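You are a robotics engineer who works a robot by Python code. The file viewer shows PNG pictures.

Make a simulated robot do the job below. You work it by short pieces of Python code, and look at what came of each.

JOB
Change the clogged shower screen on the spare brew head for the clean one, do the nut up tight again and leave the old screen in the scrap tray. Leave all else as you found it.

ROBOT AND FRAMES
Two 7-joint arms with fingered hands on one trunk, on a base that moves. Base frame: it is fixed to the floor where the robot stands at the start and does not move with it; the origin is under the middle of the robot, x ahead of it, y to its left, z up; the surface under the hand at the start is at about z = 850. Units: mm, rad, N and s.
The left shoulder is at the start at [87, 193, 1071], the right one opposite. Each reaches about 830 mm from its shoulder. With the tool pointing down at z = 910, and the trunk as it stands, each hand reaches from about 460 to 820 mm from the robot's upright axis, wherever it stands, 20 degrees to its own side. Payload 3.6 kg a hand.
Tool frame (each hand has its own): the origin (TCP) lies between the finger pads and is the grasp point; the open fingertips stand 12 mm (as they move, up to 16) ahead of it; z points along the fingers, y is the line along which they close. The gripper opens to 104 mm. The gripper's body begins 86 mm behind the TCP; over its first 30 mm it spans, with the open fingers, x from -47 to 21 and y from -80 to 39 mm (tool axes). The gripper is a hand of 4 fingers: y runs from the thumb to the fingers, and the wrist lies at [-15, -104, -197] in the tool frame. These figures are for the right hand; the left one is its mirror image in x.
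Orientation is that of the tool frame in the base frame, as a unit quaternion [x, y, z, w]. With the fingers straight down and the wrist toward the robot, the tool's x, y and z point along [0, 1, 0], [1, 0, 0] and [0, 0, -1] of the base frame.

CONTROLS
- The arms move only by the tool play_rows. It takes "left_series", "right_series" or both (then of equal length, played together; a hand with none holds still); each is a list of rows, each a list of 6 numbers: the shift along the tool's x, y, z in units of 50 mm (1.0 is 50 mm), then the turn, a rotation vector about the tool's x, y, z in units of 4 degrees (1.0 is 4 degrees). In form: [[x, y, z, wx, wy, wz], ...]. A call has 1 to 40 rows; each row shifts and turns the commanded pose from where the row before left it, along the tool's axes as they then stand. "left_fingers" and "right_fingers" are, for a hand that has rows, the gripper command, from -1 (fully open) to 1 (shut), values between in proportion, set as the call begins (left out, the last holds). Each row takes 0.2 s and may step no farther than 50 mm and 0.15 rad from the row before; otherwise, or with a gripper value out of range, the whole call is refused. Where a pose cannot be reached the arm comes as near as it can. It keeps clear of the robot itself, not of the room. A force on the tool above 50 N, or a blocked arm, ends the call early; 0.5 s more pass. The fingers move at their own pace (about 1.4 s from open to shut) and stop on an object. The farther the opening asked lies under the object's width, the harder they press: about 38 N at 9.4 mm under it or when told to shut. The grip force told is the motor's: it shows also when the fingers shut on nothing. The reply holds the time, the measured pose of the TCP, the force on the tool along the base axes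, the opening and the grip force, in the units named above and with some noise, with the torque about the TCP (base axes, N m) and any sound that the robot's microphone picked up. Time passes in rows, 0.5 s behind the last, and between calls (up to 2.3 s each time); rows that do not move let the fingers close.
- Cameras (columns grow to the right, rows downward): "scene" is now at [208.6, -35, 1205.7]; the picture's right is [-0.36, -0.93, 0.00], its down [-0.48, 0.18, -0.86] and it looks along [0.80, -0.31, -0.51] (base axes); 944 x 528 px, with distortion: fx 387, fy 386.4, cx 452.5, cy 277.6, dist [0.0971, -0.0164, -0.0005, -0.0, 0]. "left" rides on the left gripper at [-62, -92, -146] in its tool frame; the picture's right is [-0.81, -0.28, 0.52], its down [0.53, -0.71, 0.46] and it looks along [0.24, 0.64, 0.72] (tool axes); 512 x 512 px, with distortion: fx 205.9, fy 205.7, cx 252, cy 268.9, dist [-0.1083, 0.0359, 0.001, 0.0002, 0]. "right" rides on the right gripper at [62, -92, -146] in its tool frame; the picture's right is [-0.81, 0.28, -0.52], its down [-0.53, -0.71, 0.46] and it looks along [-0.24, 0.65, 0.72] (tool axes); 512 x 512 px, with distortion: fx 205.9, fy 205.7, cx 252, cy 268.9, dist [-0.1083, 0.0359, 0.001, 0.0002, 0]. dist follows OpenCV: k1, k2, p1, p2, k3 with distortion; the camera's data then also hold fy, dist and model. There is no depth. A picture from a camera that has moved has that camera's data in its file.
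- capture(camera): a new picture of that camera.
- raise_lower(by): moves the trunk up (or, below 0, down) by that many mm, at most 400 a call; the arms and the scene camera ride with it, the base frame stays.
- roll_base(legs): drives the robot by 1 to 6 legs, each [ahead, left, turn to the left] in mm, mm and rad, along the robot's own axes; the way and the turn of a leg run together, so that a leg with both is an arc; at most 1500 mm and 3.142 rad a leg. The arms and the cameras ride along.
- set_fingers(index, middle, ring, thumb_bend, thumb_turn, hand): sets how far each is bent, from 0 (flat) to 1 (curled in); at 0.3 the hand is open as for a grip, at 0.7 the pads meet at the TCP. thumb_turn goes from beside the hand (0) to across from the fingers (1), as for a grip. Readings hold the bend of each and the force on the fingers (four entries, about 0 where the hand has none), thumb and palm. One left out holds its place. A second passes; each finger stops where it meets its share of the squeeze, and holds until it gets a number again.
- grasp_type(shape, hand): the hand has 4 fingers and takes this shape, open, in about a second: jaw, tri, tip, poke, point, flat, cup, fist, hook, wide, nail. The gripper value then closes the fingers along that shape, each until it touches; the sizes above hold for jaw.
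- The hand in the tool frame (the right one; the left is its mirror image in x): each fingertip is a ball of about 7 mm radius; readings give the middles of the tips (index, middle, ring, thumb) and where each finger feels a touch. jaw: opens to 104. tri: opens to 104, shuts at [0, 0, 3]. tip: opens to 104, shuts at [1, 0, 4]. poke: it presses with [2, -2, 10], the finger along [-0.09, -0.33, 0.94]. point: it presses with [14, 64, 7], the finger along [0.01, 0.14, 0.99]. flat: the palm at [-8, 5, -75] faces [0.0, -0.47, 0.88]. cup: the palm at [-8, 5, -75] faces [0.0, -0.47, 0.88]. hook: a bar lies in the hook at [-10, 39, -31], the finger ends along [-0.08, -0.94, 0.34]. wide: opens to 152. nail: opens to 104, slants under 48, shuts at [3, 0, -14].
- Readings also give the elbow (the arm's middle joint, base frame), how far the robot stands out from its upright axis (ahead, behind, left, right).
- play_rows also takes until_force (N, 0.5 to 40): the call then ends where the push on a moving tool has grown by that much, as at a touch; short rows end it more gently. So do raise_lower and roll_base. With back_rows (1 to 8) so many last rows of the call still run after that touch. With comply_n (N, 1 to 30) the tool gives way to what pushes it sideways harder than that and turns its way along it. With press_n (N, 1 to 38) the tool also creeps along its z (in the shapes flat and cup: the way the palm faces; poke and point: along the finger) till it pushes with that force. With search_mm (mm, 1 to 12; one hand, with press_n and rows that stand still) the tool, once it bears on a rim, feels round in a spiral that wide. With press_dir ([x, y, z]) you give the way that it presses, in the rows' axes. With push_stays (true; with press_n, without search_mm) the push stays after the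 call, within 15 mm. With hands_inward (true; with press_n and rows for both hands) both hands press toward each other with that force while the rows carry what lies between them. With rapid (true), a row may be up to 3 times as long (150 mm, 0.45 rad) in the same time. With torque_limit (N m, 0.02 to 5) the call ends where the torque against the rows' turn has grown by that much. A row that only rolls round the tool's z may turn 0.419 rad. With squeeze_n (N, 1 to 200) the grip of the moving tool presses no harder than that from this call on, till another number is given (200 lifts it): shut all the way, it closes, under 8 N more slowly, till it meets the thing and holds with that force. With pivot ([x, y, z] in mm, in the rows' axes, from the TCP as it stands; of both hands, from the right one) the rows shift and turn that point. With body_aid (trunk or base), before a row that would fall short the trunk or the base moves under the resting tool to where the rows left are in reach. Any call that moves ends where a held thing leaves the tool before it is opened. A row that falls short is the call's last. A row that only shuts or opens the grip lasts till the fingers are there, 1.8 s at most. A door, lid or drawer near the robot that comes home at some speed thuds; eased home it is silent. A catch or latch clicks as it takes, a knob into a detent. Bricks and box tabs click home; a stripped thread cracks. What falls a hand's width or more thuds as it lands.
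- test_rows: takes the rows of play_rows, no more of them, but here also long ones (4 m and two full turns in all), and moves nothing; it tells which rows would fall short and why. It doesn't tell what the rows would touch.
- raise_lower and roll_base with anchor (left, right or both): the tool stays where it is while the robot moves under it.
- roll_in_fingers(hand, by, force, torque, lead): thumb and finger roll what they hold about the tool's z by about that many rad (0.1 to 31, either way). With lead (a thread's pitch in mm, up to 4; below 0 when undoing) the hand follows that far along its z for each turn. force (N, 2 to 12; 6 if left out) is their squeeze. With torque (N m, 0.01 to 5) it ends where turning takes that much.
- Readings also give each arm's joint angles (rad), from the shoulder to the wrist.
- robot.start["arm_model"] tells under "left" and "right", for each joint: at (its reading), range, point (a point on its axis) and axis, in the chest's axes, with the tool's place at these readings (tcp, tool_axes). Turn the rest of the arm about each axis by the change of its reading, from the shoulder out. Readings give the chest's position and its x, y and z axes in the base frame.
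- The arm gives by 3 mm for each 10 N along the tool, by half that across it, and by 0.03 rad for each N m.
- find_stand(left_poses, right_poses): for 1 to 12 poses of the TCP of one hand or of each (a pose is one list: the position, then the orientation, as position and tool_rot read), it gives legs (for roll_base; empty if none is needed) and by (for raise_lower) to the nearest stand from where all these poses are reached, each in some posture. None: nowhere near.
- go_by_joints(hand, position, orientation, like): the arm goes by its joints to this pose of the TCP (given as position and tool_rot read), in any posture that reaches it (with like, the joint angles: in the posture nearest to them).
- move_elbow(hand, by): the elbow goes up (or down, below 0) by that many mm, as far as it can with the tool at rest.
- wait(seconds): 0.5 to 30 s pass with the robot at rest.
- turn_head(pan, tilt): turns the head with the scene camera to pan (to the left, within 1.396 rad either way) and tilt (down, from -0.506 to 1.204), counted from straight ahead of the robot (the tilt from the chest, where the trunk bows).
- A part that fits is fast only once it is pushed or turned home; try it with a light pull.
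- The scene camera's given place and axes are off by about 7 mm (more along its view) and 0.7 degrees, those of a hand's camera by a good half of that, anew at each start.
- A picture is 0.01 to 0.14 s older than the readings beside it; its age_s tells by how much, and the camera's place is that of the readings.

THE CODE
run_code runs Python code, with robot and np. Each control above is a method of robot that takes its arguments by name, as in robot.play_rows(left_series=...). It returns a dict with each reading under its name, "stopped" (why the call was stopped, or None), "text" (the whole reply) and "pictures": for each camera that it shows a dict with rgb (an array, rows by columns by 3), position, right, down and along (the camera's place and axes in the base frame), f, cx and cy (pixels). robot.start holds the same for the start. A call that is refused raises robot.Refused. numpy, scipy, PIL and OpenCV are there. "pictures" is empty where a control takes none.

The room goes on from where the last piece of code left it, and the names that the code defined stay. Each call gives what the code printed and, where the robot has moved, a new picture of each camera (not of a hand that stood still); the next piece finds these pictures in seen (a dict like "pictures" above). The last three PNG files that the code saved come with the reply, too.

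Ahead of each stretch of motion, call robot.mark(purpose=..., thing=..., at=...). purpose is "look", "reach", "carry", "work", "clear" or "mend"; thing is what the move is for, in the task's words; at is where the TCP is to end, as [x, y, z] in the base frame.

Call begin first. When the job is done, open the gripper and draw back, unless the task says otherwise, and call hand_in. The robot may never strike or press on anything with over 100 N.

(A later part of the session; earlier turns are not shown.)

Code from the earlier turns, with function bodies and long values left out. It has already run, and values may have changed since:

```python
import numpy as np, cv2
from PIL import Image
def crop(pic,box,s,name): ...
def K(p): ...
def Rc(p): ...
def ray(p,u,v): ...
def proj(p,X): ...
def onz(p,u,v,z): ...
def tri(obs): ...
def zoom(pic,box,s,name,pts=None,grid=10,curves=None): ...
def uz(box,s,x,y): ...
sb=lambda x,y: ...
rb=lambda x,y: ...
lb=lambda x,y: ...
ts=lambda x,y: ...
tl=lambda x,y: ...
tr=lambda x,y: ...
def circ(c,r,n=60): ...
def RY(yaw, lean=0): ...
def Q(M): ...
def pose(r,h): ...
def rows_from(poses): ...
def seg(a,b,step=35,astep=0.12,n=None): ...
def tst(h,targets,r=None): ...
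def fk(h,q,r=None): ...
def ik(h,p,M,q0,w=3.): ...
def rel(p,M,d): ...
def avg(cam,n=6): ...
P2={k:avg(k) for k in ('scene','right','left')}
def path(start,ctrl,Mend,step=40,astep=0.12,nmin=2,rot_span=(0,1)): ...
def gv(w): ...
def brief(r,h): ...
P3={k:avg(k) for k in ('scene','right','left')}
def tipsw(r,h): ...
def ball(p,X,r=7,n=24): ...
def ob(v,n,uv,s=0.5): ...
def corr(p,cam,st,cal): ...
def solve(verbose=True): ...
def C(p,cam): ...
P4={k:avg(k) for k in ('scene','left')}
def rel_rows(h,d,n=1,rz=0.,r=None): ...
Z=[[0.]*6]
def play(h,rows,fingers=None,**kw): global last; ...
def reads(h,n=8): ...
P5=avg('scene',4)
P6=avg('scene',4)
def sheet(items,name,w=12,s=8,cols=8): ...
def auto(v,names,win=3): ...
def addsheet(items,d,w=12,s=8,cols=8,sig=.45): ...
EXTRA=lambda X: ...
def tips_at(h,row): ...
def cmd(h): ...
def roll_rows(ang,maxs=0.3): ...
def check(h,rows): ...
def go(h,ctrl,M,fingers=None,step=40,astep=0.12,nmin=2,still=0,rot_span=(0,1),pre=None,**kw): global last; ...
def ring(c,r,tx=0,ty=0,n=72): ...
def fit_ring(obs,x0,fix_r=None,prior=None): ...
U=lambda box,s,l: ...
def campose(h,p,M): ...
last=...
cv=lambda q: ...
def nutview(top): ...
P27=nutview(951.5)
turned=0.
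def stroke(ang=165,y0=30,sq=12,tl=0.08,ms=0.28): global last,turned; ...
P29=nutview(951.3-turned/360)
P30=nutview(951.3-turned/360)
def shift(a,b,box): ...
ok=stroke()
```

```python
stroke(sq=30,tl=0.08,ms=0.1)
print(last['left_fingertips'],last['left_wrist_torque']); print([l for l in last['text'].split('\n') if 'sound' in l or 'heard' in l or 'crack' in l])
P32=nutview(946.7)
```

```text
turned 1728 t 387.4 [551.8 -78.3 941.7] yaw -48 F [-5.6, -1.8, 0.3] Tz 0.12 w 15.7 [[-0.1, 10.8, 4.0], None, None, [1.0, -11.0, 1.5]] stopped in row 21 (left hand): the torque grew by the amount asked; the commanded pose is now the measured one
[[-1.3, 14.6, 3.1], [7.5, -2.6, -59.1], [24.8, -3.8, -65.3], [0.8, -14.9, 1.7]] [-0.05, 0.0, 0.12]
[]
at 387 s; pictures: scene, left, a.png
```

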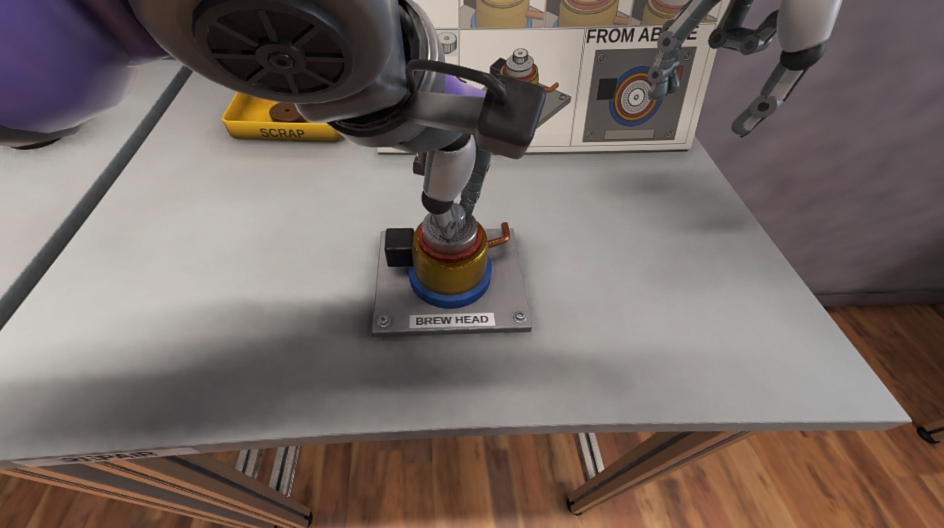

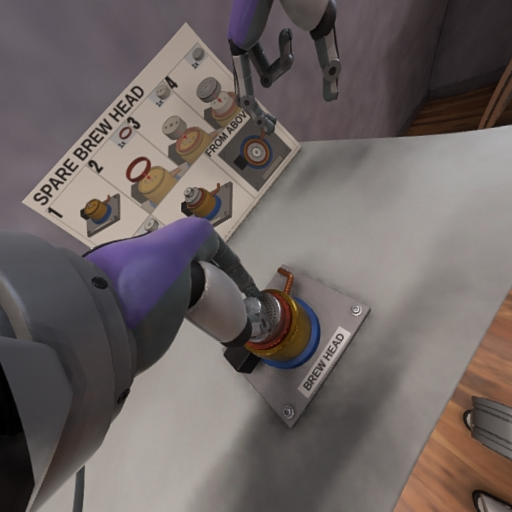

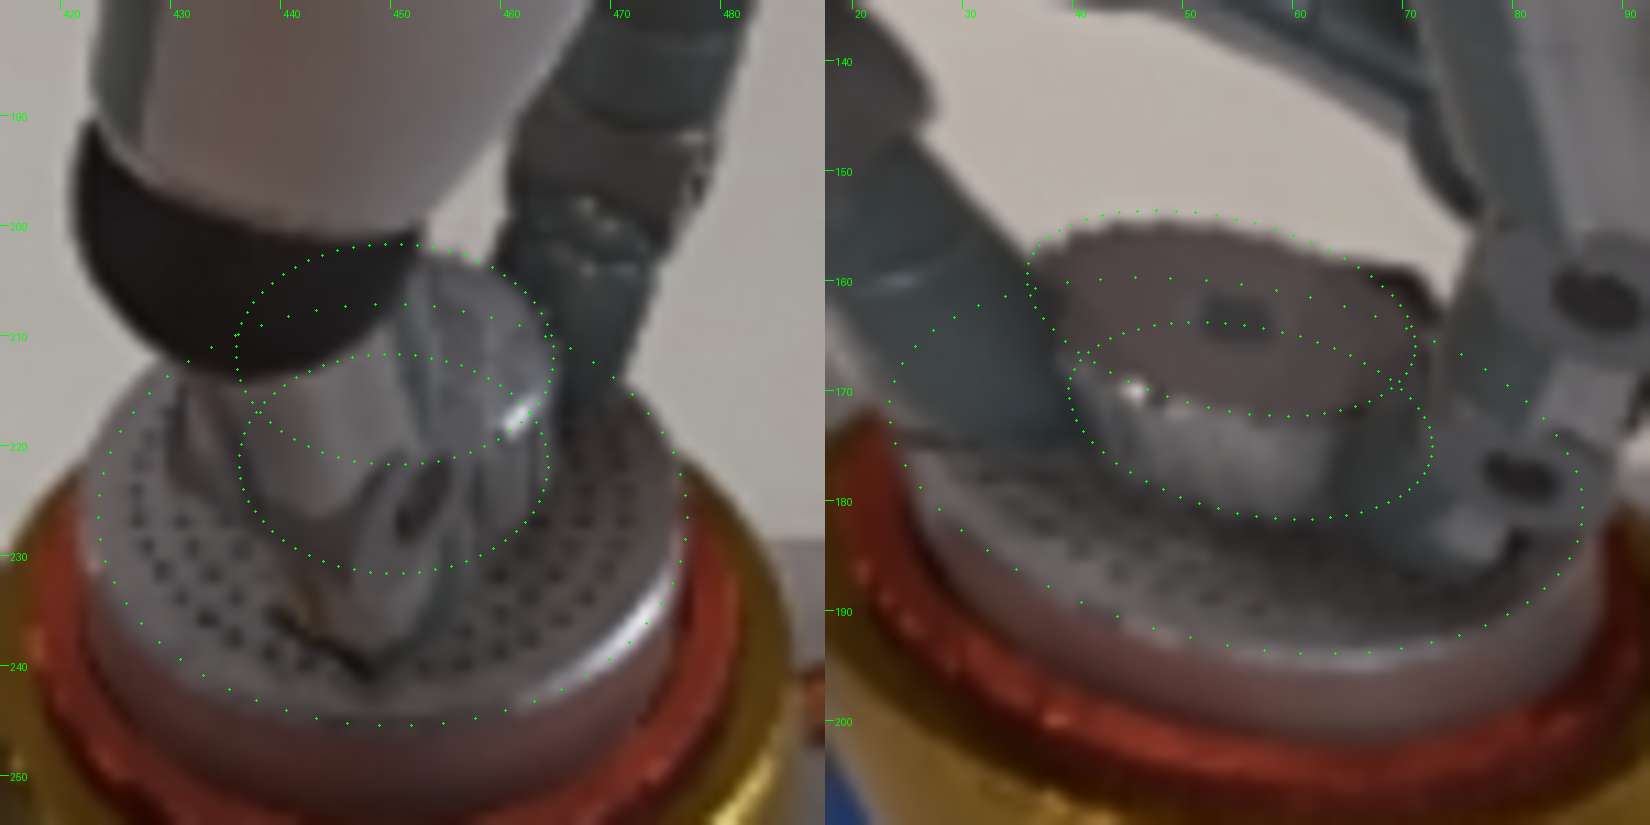

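```python
ST=np.array([557.6,-74.1])
pc,Mc=cmd('left'); print(pc)
rows=Z*2+rows_from([(pc,Mc)]+seg((pc,Mc),(np.array([*ST,944.3]),RY(-48)),n=2))
play('left',rows,fingers=gv(36))
Pp=nutview(946.7)
play('left',Z*5,fingers=1,squeeze_n=26); print(last['left_touch'])
Pa={k:avg(k,5) for k in ('right','left')}
```

```text
[554.62001544 -76.4478886  943.06498315]
left t 389.7 stop None pos [558.3 -74.5 943.3] yaw -47.8 z [-0.    -0.004 -1.   ] F [-0.4, -0.1, -0.2] T [0.0, -0.02, -0.02] w 36.6 gf 0.1
   tips [[0.4, 25.0, 4.2], [8.1, -3.8, -47.0], [25.7, -7.1, -55.6], [-0.2, -26.0, 2.9]] ff [0.0, 0.1, 0.0, 0.0, 0.1, 0.0] q [2.426, 0.305, -1.588, 2.059, 1.264, -1.136, 1.052]
    ["left joints allow a turn about the tool's z of: [3.142, -2.443]"]
left t 391.9 stop None pos [556.4 -74.6 943. ] yaw -47.9 z [ 0.001 -0.004 -1.   ] F [-1.4, 2.1, 0.0] T [0.0, 0.0, -0.05] w 18.7 gf 25.9
   tips [[-1.1, 16.7, 3.2], [8.1, -2.7, -58.6], [25.1, -5.0, -65.4], [1.0, -16.9, 2.9]] ff [21.0, 0.0, 0.0, 0.1, 23.9, 0.1] q [2.426, 0.307, -1.59, 2.061, 1.264, -1.136, 1.052]
    ["left joints allow a turn about the tool's z of: [3.142, -2.443]"]
[[-0.7, 13.1, 3.0], None, None, [-0.9, -11.6, 3.1]]
at 392 s; pictures: scene, left, a.png
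```

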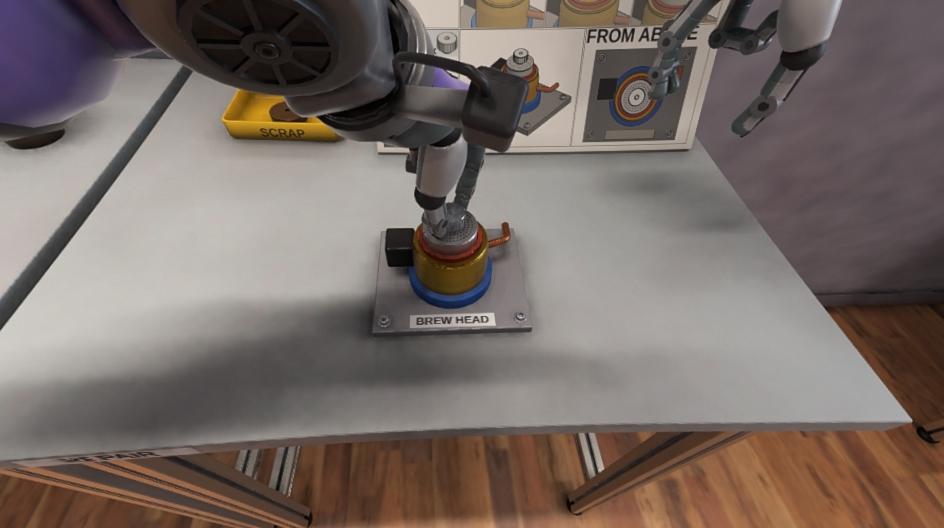

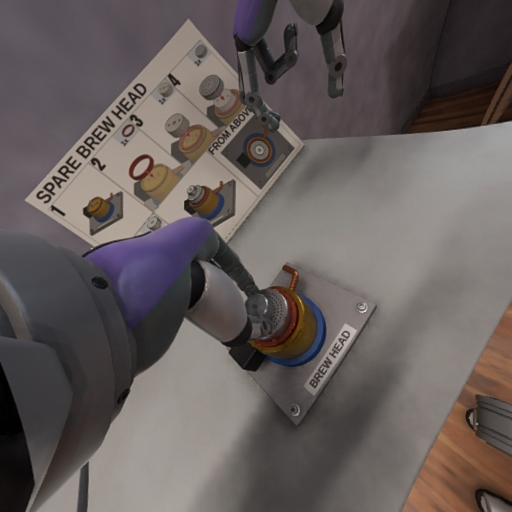

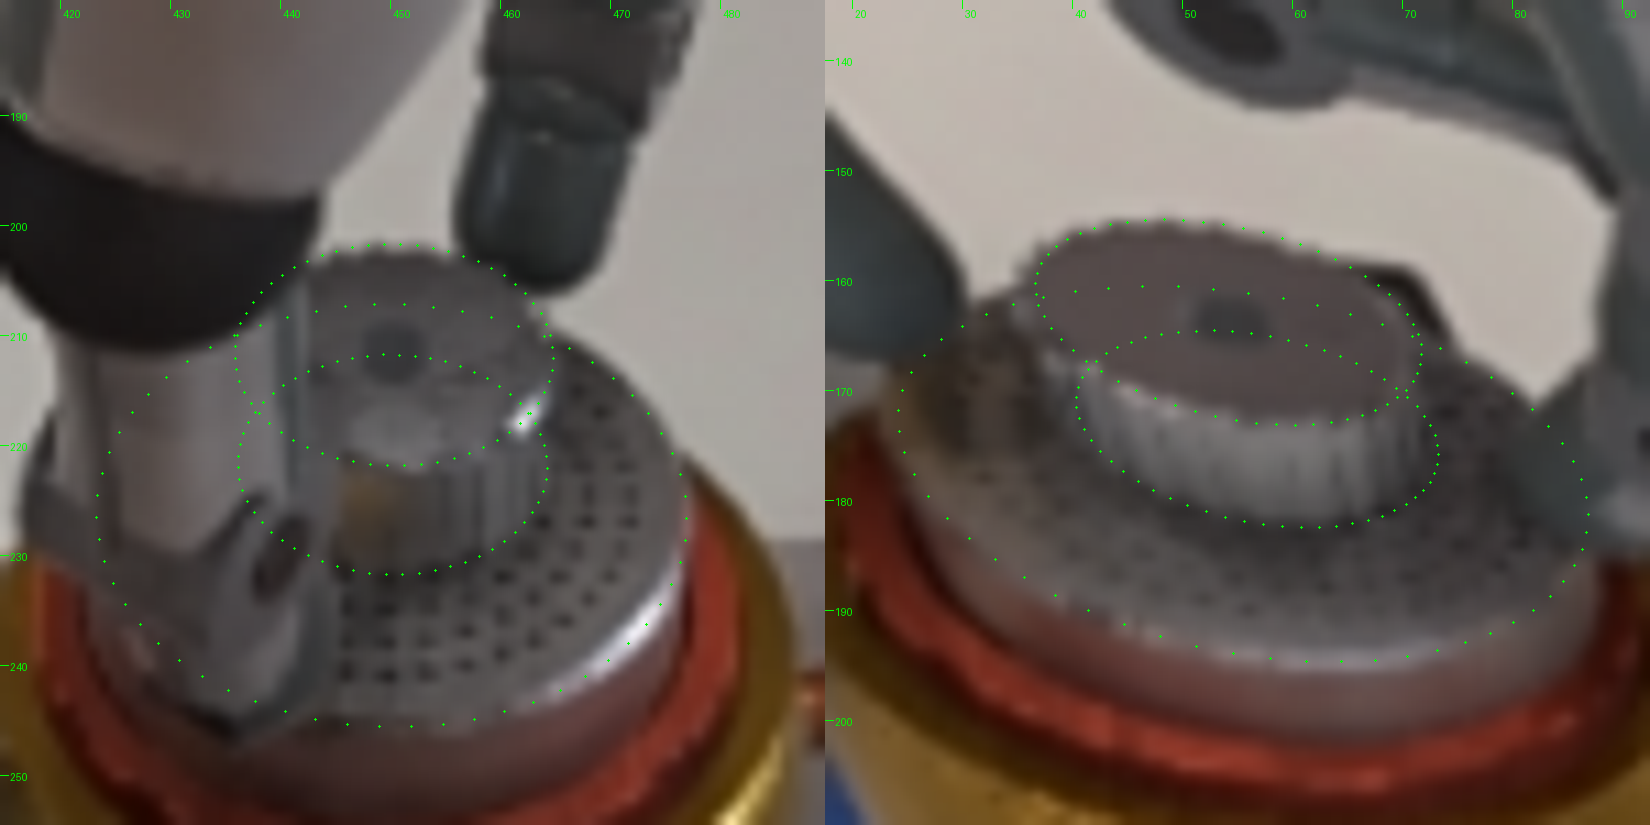

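```python
play('left',rel_rows('left',[0,0,0],5,rz=0.22),pivot=[0,0.6,0],torque_limit=0.3); print(last['left_touch'])
Pb={k:avg(k,5) for k in ('right','left')}
a=zoom(Pa['right'],(30,148,80,190),16,'a.png');b=zoom(Pb['right'],(30,148,80,190),16,'a.png')
Image.fromarray(np.hstack([np.array(a),np.array(b)])).save('a.png')
```

```text
left t 393.3 stop None pos [557.1 -74.2 944.1] yaw -60.5 z [-0.001  0.004 -1.   ] F [-0.2, 2.6, -0.6] T [0.03, -0.03, 0.05] w 18.7 gf 25.9
   tips [[-1.4, 15.5, 2.7], [8.1, -2.7, -58.6], [25.1, -5.0, -65.4], [-2.4, -16.0, 3.4]] ff [21.0, 0.0, 0.1, 0.0, 23.7, 0.0] q [2.384, 0.342, -1.564, 2.016, 1.377, -1.047, 0.735]
    ["left joints allow a turn about the tool's z of: [2.793, -2.618]"]
[[-0.7, 13.1, 4.0], None, None, [-3.6, -12.5, 3.0]]
at 393 s; pictures: scene, left, a.png
```

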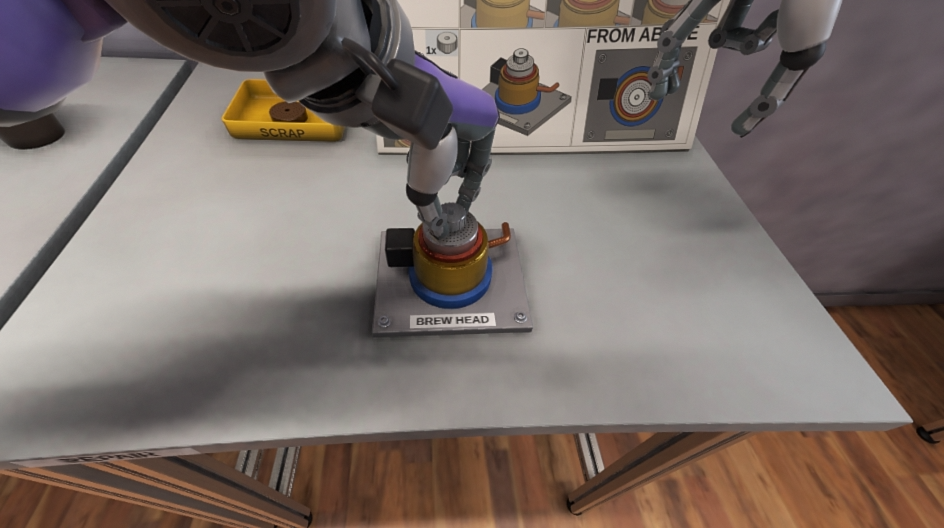

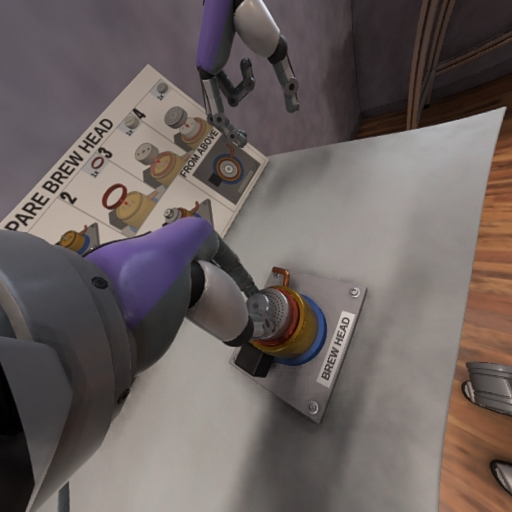

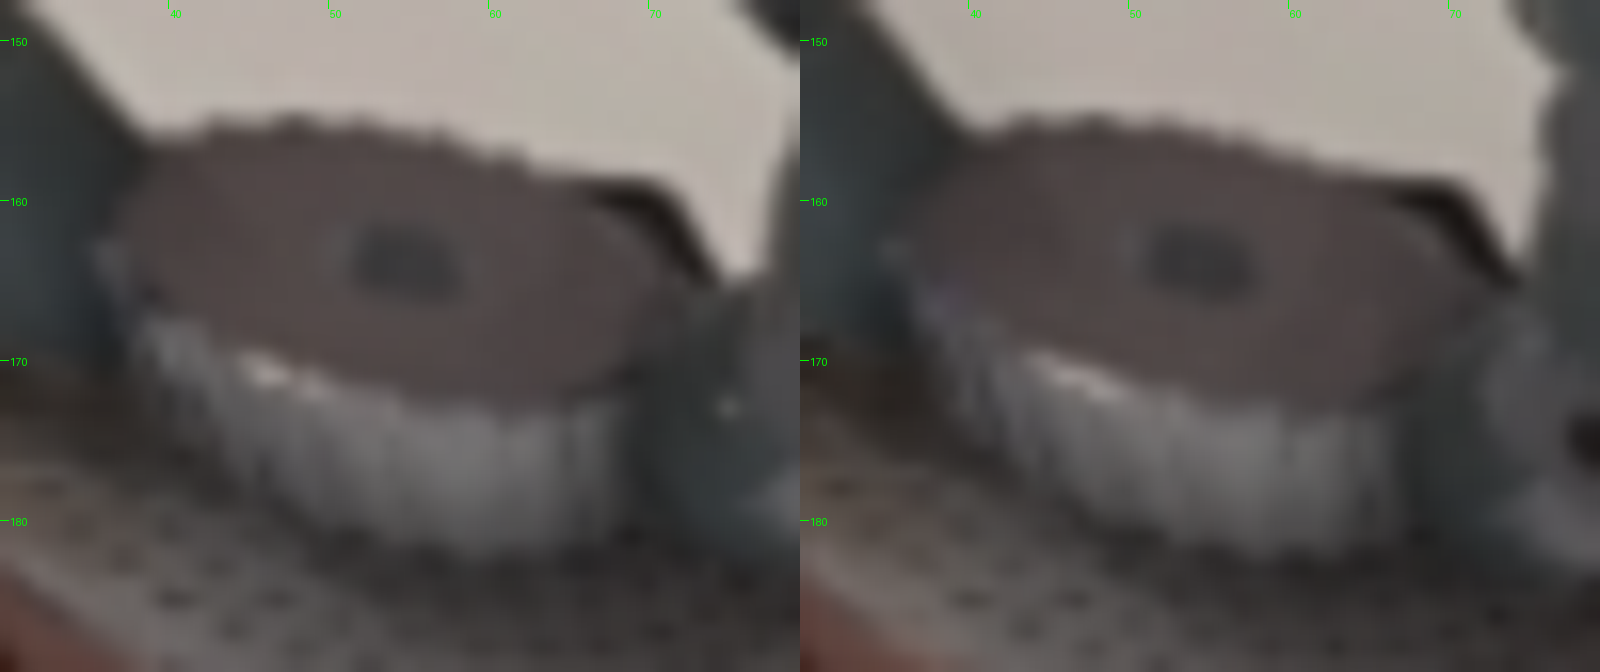

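```python
play('left',rel_rows('left',[0,0,0],5,rz=0.2),pivot=[0,0.6,0],torque_limit=0.2); print(last['left_touch'])
Pc={k:avg(k,5) for k in ('right','left')}
a=zoom(Pb['right'],(30,148,80,190),16,'a.png');b=zoom(Pc['right'],(30,148,80,190),16,'a.png')
Image.fromarray(np.hstack([np.array(a),np.array(b)])).save('a.png')
```

```text
left t 394.6 stop None pos [557.  -74.2 943.4] yaw -71.9 z [ 0.    -0.002 -1.   ] F [-0.4, 2.9, -1.3] T [0.04, 0.01, 0.1] w 18.6 gf 26.2
   tips [[-0.6, 16.3, 3.0], [8.3, -2.0, -59.4], [25.0, -3.7, -66.4], [-2.4, -16.0, 3.4]] ff [22.2, 0.0, 0.0, 0.1, 25.0, 0.1] q [2.351, 0.36, -1.545, 1.96, 1.515, -0.988, 0.424]
    ["left joints allow a turn about the tool's z of: [2.618, -2.967]"]
[[0.0, 11.5, 3.6], None, None, [-3.1, -12.0, 3.0]]
at 395 s; pictures: scene, left, a.png
```

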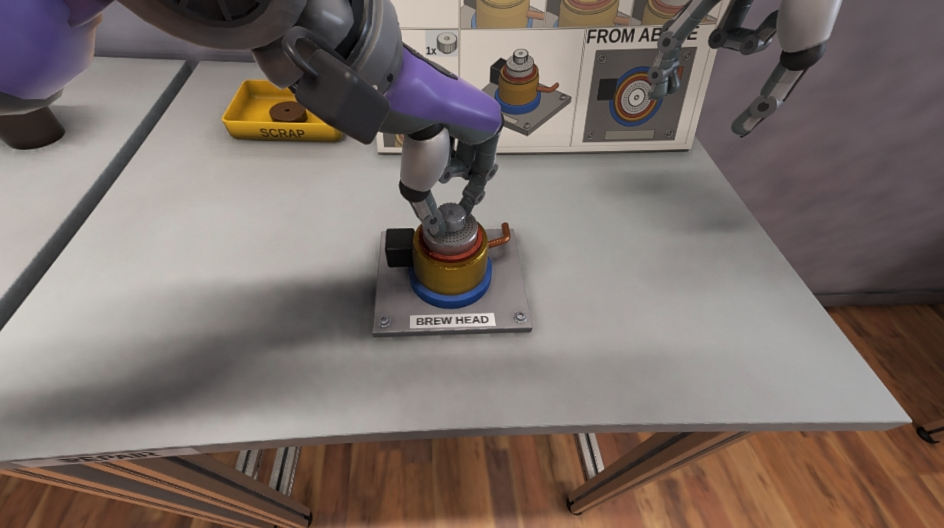

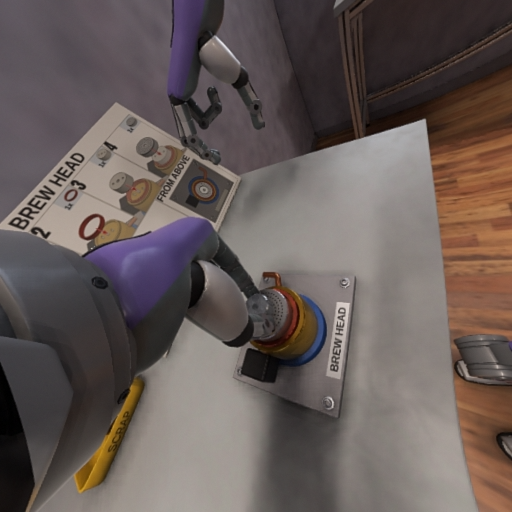

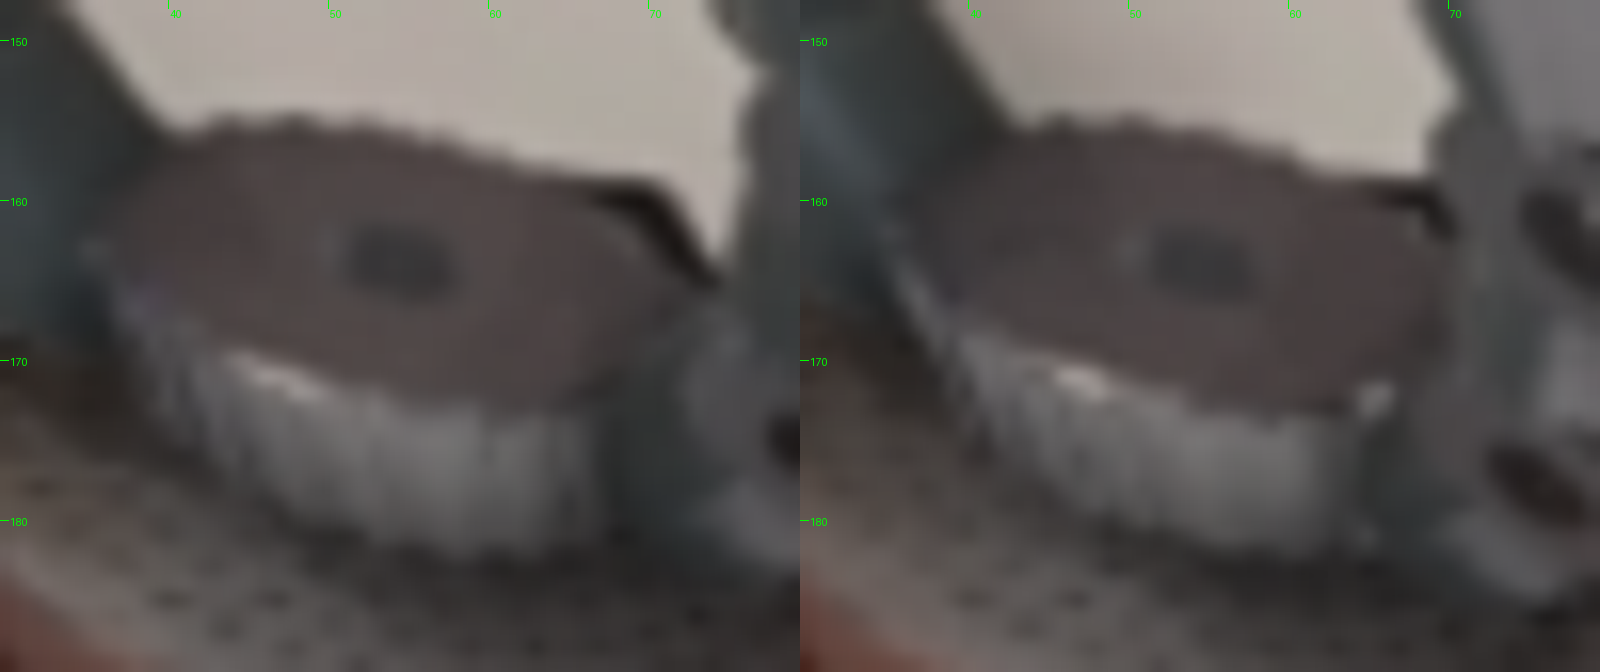

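```python
play('left',rel_rows('left',[0,0,0],6,rz=0.26),pivot=[0,0.6,0],torque_limit=0.12); print(last['left_touch'])
w=robot.wait(seconds=0.5); print(w['left_wrist_torque']); last=w
Pd={k:avg(k,5) for k in ('right','left')}
a=zoom(Pc['right'],(30,148,80,190),16,'a.png');b=zoom(Pd['right'],(30,148,80,190),16,'a.png')
Image.fromarray(np.hstack([np.array(a),np.array(b)])).save('a.png')
```

```text
left t 396.2 stop None pos [557.  -74.2 943.2] yaw -86.8 z [ 0.004  0.    -1.   ] F [-0.3, 3.0, 0.9] T [-0.01, 0.01, 0.16] w 18.9 gf 25.7
   tips [[-1.3, 16.3, 2.9], [8.3, -2.0, -59.4], [25.0, -3.7, -66.4], [-0.6, -16.1, 3.0]] ff [22.5, 0.1, 0.1, 0.0, 25.2, 0.0] q [2.279, 0.351, -1.482, 1.866, 1.698, -1.014, 0.014]
    ["left joints allow a turn about the tool's z of: [2.443, -3.142]"]
[[-0.6, 12.2, 3.2], None, None, [-0.9, -11.8, 3.0]]
[0.0, 0.04, 0.13]
at 397 s; pictures: scene, left, a.png
```

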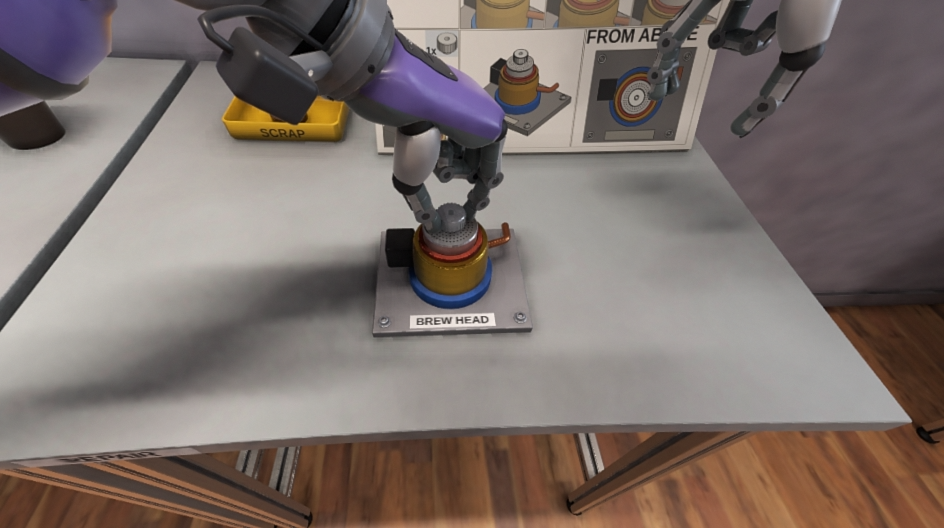

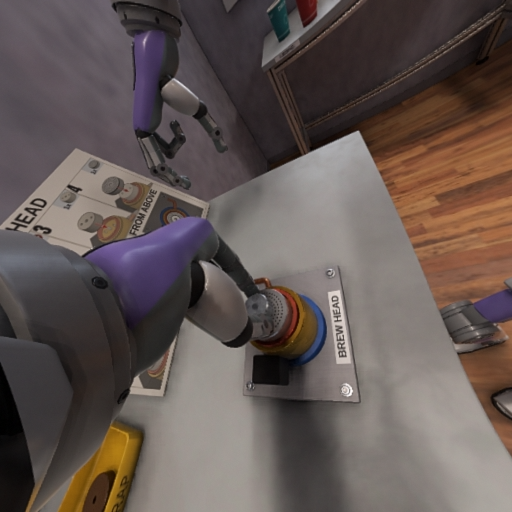

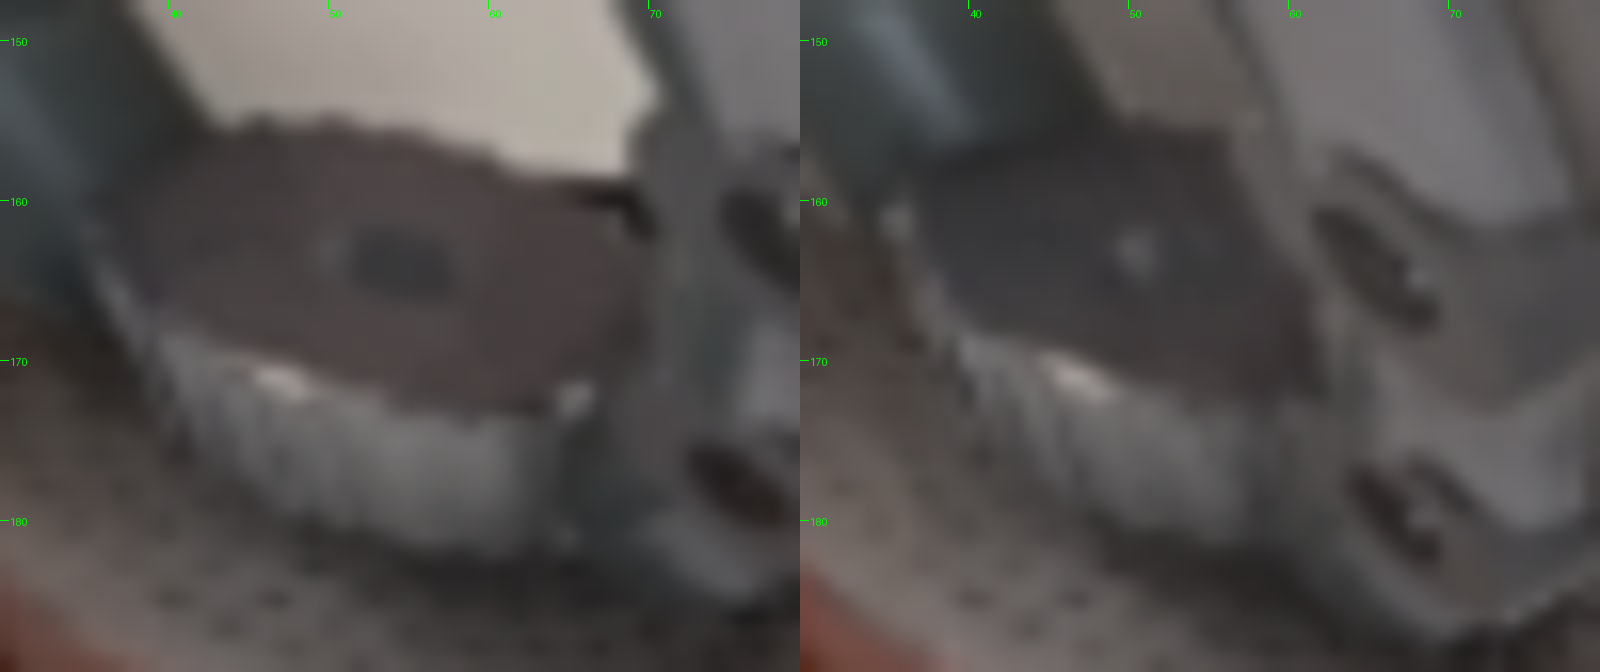

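```python
play('left',rel_rows('left',[0,0,0],4,rz=0.14),pivot=[0,0.6,0],torque_limit=0.1); print(last['left_touch'])
tz=last['left_wrist_torque'][2]
if tz>0.12:
    robot.mark(purpose='clear',thing='nut (tight)',at=[560,150,1030])
    pc,Mc=cmd('left')
    ps=[(pc,Mc)]*3+seg((pc,Mc),(pc+[0,0,8],Mc),n=1)
    ps+=path(ps[-1],[pc+[0,0,80],[558,30,1030],[560,150,1030]],RY(-50),step=36,rot_span=(0.15,1))[1:]
    rows=rows_from(ps)
    if check('left',rows): play('left',rows,fingers=-1)
    PF={k:avg(k,6) for k in ('scene','right','left')}
    a=zoom(P2['scene'],(400,185,515,300),7,'a.png');b=zoom(PF['scene'],(400,185,515,300),7,'a.png')
    Image.fromarray(np.hstack([np.array(a),np.array(b)])).save('a.png')
    q=C(PF['right'],'right'); zoom(q,(0,135,130,265),8,'b.png',curves=[proj(q,circ([*ST,946.7],12.3)),proj(q,circ([*ST,930],23.7)),proj(q,circ([*ST,919.6],28.7))])
```

```text
left t 397.8 stop None pos [556.7 -74.4 943.3] yaw -94.8 z [ 0.002 -0.002 -1.   ] F [-1.2, 1.8, 0.5] T [0.02, -0.02, 0.12] w 18.4 gf 26.2
   tips [[-1.3, 16.3, 2.9], [8.3, -2.0, -59.4], [25.0, -3.7, -66.4], [0.3, -16.3, 2.9]] ff [21.8, 0.0, 0.0, 0.0, 24.2, 0.1] q [2.241, 0.332, -1.443, 1.805, 1.789, -1.063, -0.192]
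    ["left joints allow a turn about the tool's z of: [2.269, -3.316]"]
[[-1.3, 11.6, 3.4], None, None, [-0.2, -12.4, 3.0]]
at 398 s; pictures: scene, left
```

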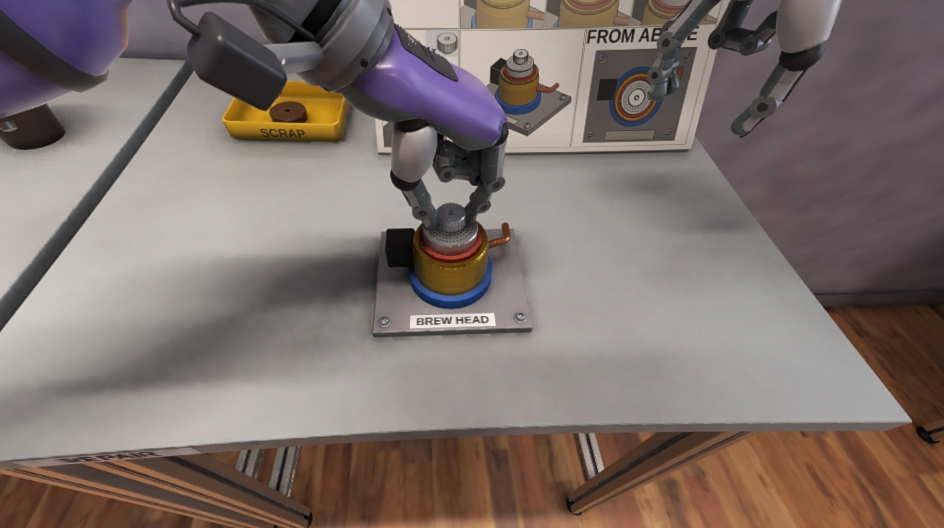

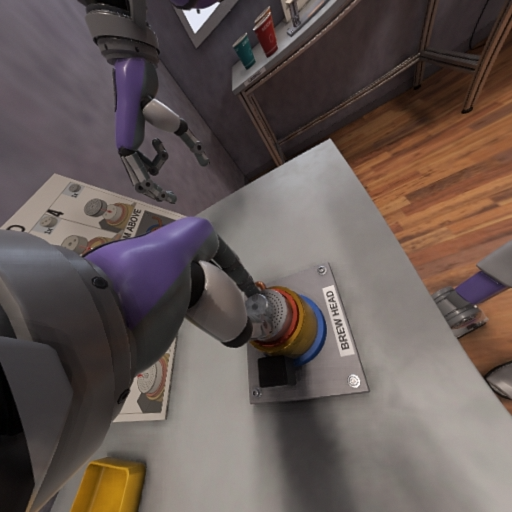

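```python
def torq(n=6):
    global last
    ts=[]
    for i in range(n):
        last=robot.wait(seconds=0.5); ts.append(last['left_wrist_torque'][2])
    print(ts,'mean %.3f'%np.mean(ts),'F',last.get('left_mean force')); return np.mean(ts)
torq()
Pe={k:avg(k,6) for k in ('right','left','scene')}
ims=[np.array(zoom(x['left'],(238,285,283,330),9,'a.png')) for x in (Pa,Pb,Pc,Pd,Pe)]
Image.fromarray(np.hstack(ims)).save('a.png')
ims=[np.array(zoom(x['right'],(33,150,73,187),10,'b.png')) for x in (Pa,Pb,Pc,Pd,Pe)]
Image.fromarray(np.hstack(ims)).save('b.png')
```

```text
[0.13, 0.12, 0.13, 0.12, 0.11, 0.12] mean 0.122 F [-0.28, 2.74, -0.19]
at 401 s; pictures: scene, b.png
```

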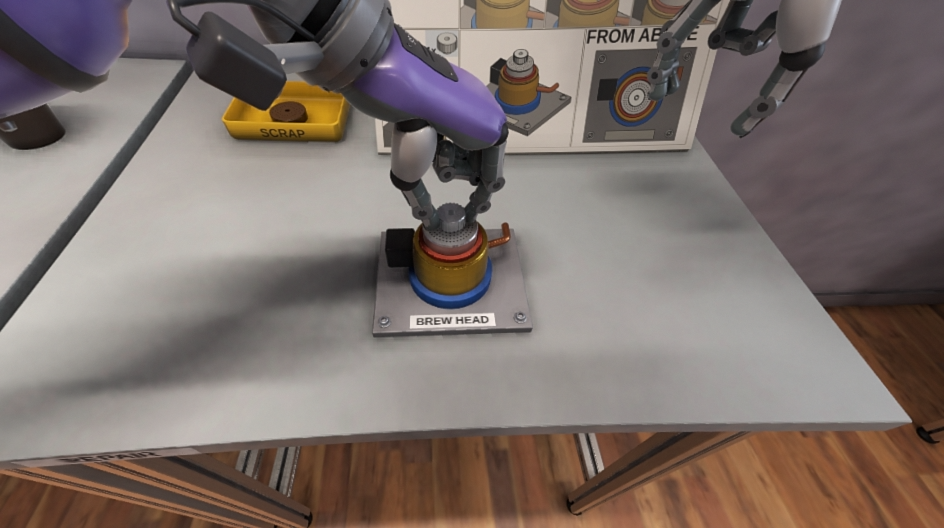

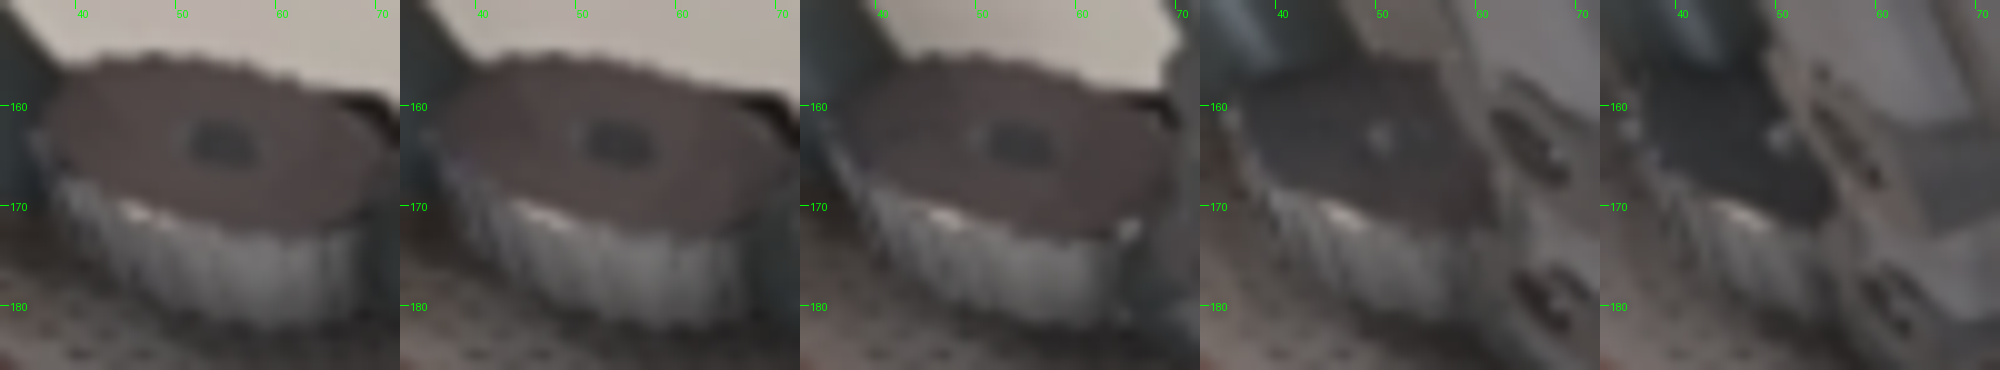

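```python
def enh(p,box,s):
    g=p['rgb'][box[1]:box[3],box[0]:box[2]].astype(float); g=np.clip((g-g.min())/(np.percentile(g,97)-g.min()),0,1)**0.8*255
    return cv2.resize(g.astype(np.uint8),None,fx=s,fy=s,interpolation=cv2.INTER_CUBIC)
Image.fromarray(np.hstack([enh(x['left'],(240,286,280,334),10) for x in (Pa,Pb,Pc,Pd,Pe)])).save('k1.png')
Image.fromarray(enh(Pe['scene'],(420,190,485,245),14)).save('k2.png')
```

```text
at 401 s; pictures: k1.png, k2.png
```

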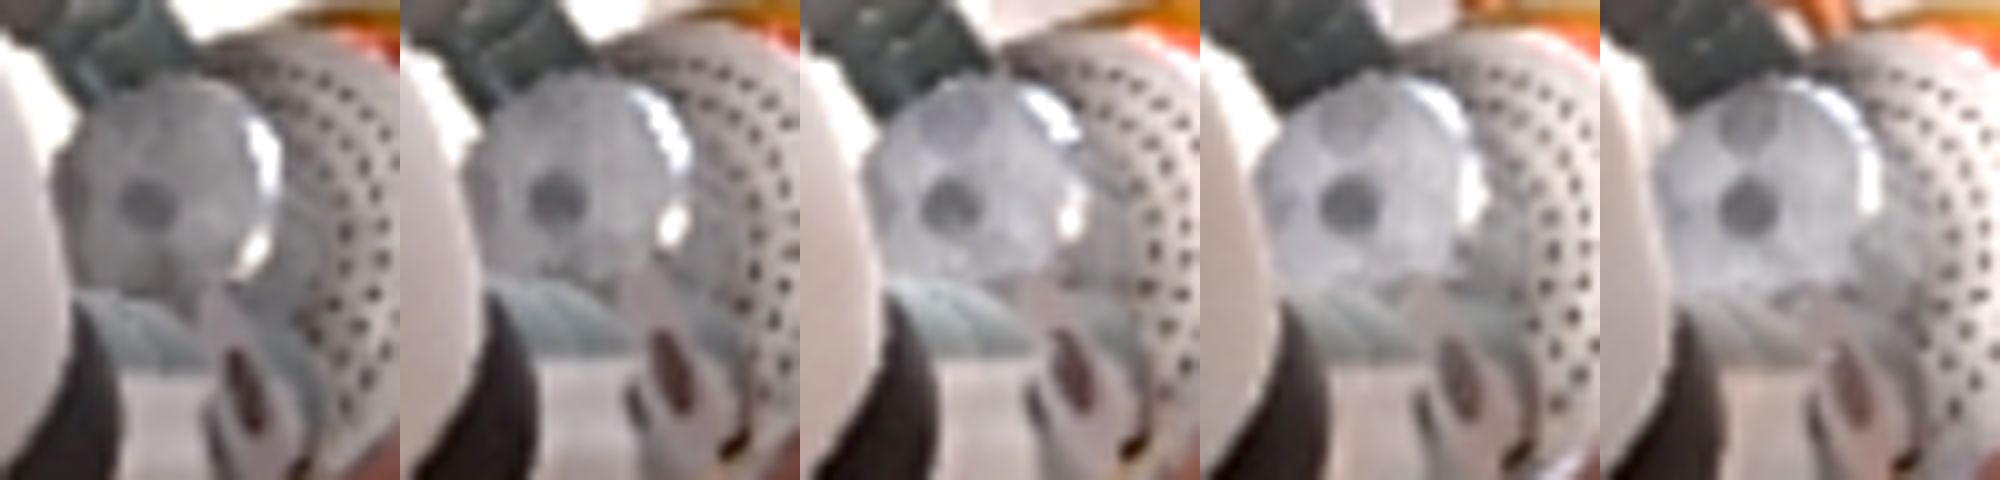

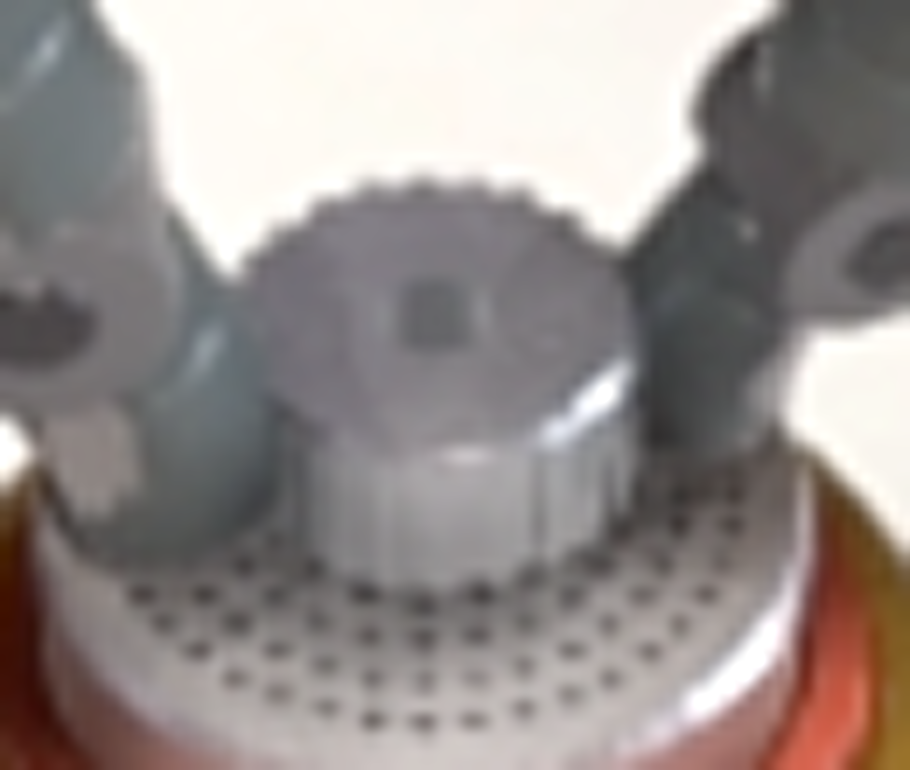

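```python
from scipy.ndimage import map_coordinates
def ribs(p,cam,a0,a1,show=None):
    q=C(p,cam); g=p['rgb'].astype(float).mean(2)
    th=np.radians(np.linspace(a0,a1,160)); rr=np.linspace(10,14.5,30)
    Pn_=np.stack([ST[0]+np.outer(np.cos(th),rr),ST[1]+np.outer(np.sin(th),rr),np.full((160,30),946.7)],-1)
    uv=proj(q,Pn_.reshape(-1,3)); I=map_coordinates(g,[uv[:,1],uv[:,0]],order=3).reshape(160,30)
    lo=I[:,:4].mean(1,keepdims=True); hi=I[:,-4:].mean(1,keepdims=True)
    e=(1-(I-lo)/(hi-lo)).mean(1)
    best=[]
    for n in (24,):
        A=np.c_[np.cos(n*th),np.sin(n*th),np.vander(th-th.mean(),4)]; c_,res,*_=np.linalg.lstsq(A,e,rcond=None)
        best.append((n,round(np.degrees(np.arctan2(c_[1],c_[0]))/n,2),round(np.hypot(*c_[:2]),3),round(float(np.sqrt(res[0]/160)),3)))
    return best
print('start',ribs(P2['scene'],'scene',-60,20),ribs(P3['scene'],'scene',-60,20),ribs(P4['scene'],'scene',-60,20),'loosen1',ribs(P5,'scene',-40,20),'loosen2',ribs(P6,'scene',-35,20))
print('now',ribs(Pe['scene'],'scene',-60,20))
robot.mark(purpose='work',thing='nut',at=[*ST,943.5])
play('left',Z*3+rel_rows('left',[0,0,0],4,rz=0.1),fingers=1,squeeze_n=36,pivot=[0,0.3,0],torque_limit=0.15); print(last['left_touch'])
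torq(4)
Pf={k:avg(k,6) for k in ('scene','left')}
print('after',ribs(Pf['scene'],'scene',-60,20))
Image.fromarray(np.hstack([enh(x['scene'],(425,195,480,240),14) for x in (Pe,Pf)])).save('k2.png')
```

```text
start [(24, np.float64(0.66), np.float64(0.038), 0.031)] [(24, np.float64(1.34), np.float64(0.048), 0.034)] [(24, np.float64(1.45), np.float64(0.045), 0.035)] loosen1 [(24, np.float64(5.04), np.float64(0.045), 0.017)] loosen2 [(24, np.float64(1.57), np.float64(0.056), 0.029)]
now [(24, np.float64(-2.97), np.float64(0.059), 0.025)]
left t 402.5 stop None pos [557.5 -73.7 944.4] yaw -100.3 z [ 0.002 -0.002 -1.   ] F [-2.7, 4.6, 0.6] T [0.01, -0.02, 0.09] w 18.4 gf 36.3
   tips [[-1.5, 17.3, 2.8], [8.3, -2.0, -59.4], [25.0, -3.7, -66.4], [-1.2, -14.7, 3.4]] ff [28.6, 0.0, 0.0, 0.1, 31.9, 0.0] q [2.22, 0.316, -1.424, 1.756, 1.854, -1.105, -0.335]
    ["left joints allow a turn about the tool's z of: [2.094, -3.316]"]
[[-0.7, 12.7, 2.7], None, None, [-1.3, -10.8, 2.6]]
[0.15, 0.11, 0.12, 0.12] mean 0.125 F [-1.33, 2.95, 0.25]
after [(24, np.float64(-6.16), np.float64(0.061), 0.026)]
at 404 s; pictures: scene, left, k2.png
```

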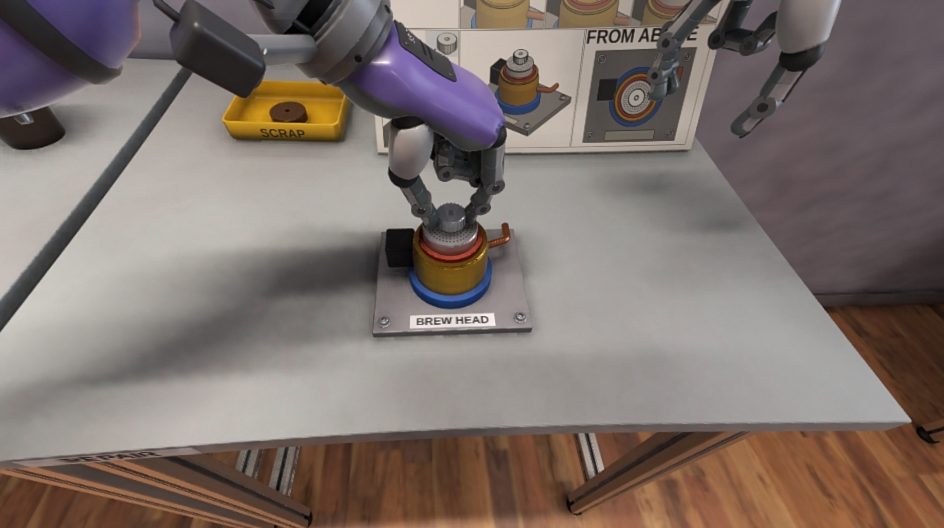

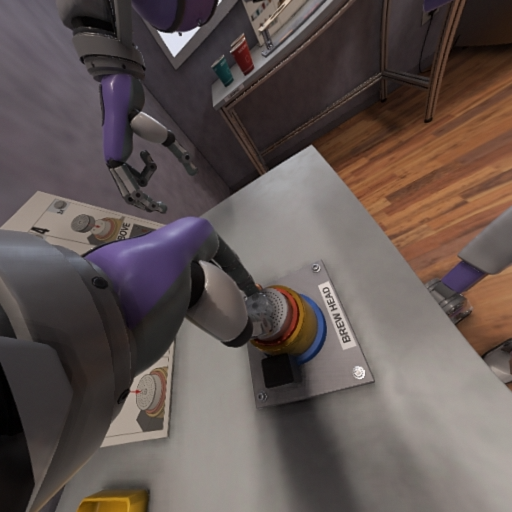

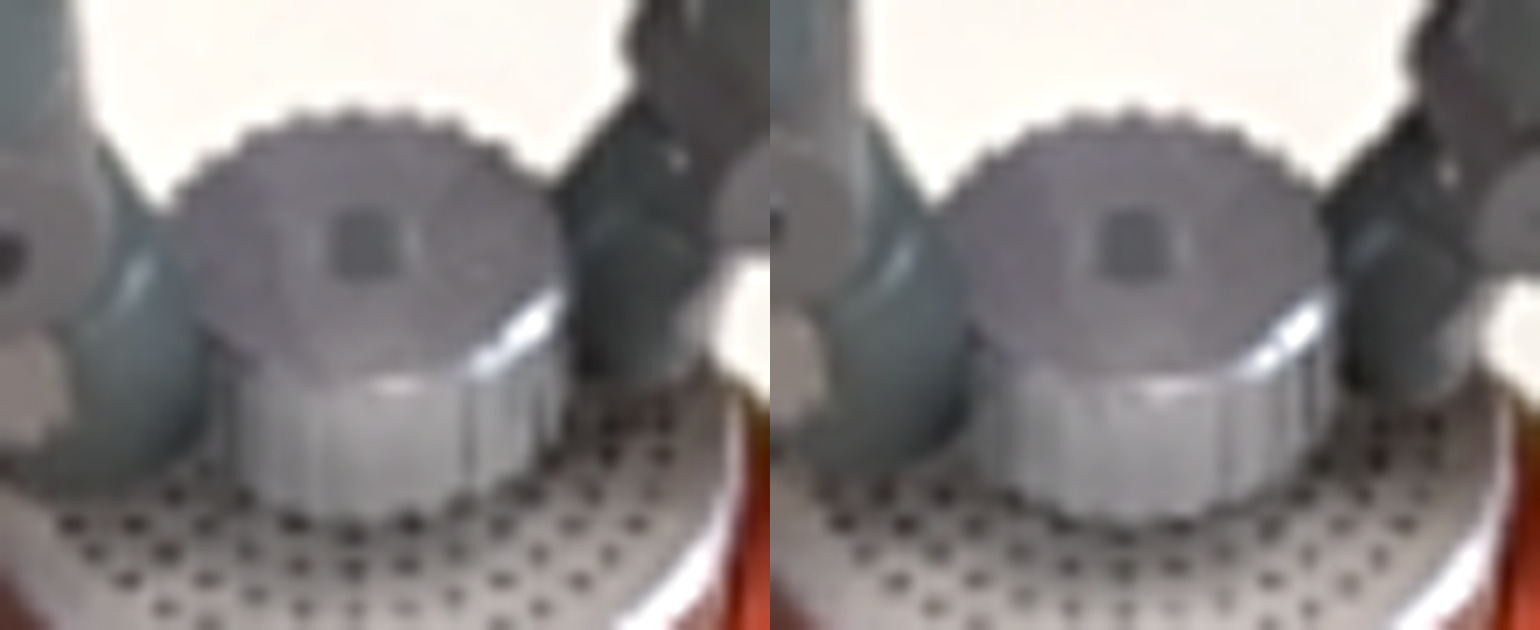

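```python
play('left',rel_rows('left',[-0.3,0.6,0],10,rz=0.39),pivot=[0,0.3,0],torque_limit=0.08); print(last['left_touch'])
torq(4)
Pg={k:avg(k,6) for k in ('scene','left')}
print('after',ribs(Pg['scene'],'scene',-60,20))
Image.fromarray(np.hstack([enh(x['scene'],(425,195,480,240),14) for x in (Pf,Pg)])).save('k2.png')
```

```text
left t 406.8 stop None pos [558.3 -73.2 943.5] yaw -122.6 z [-0.005 -0.003 -1.   ] F [0.6, 3.4, -0.3] T [0.03, 0.03, 0.19] w 19.9 gf 36.3
   tips [[-1.5, 17.3, 2.8], [8.3, -2.0, -59.4], [25.0, -3.7, -66.4], [-0.9, -15.2, 1.5]] ff [28.6, 0.0, 0.1, 0.1, 31.5, 0.0] q [2.155, 0.213, -1.358, 1.55, 2.025, -1.325, -0.812]
    ["left joints allow a turn about the tool's z of: [1.745, -3.84]"]
[[-0.6, 13.1, 2.7], None, None, [-0.8, -9.8, 2.3]]
[0.15, 0.18, 0.17, 0.14] mean 0.160 F [0.82, 2.81, -0.1]
after [(24, np.float64(4.54), np.float64(0.037), 0.03)]
at 409 s; pictures: scene, left, k2.png
```

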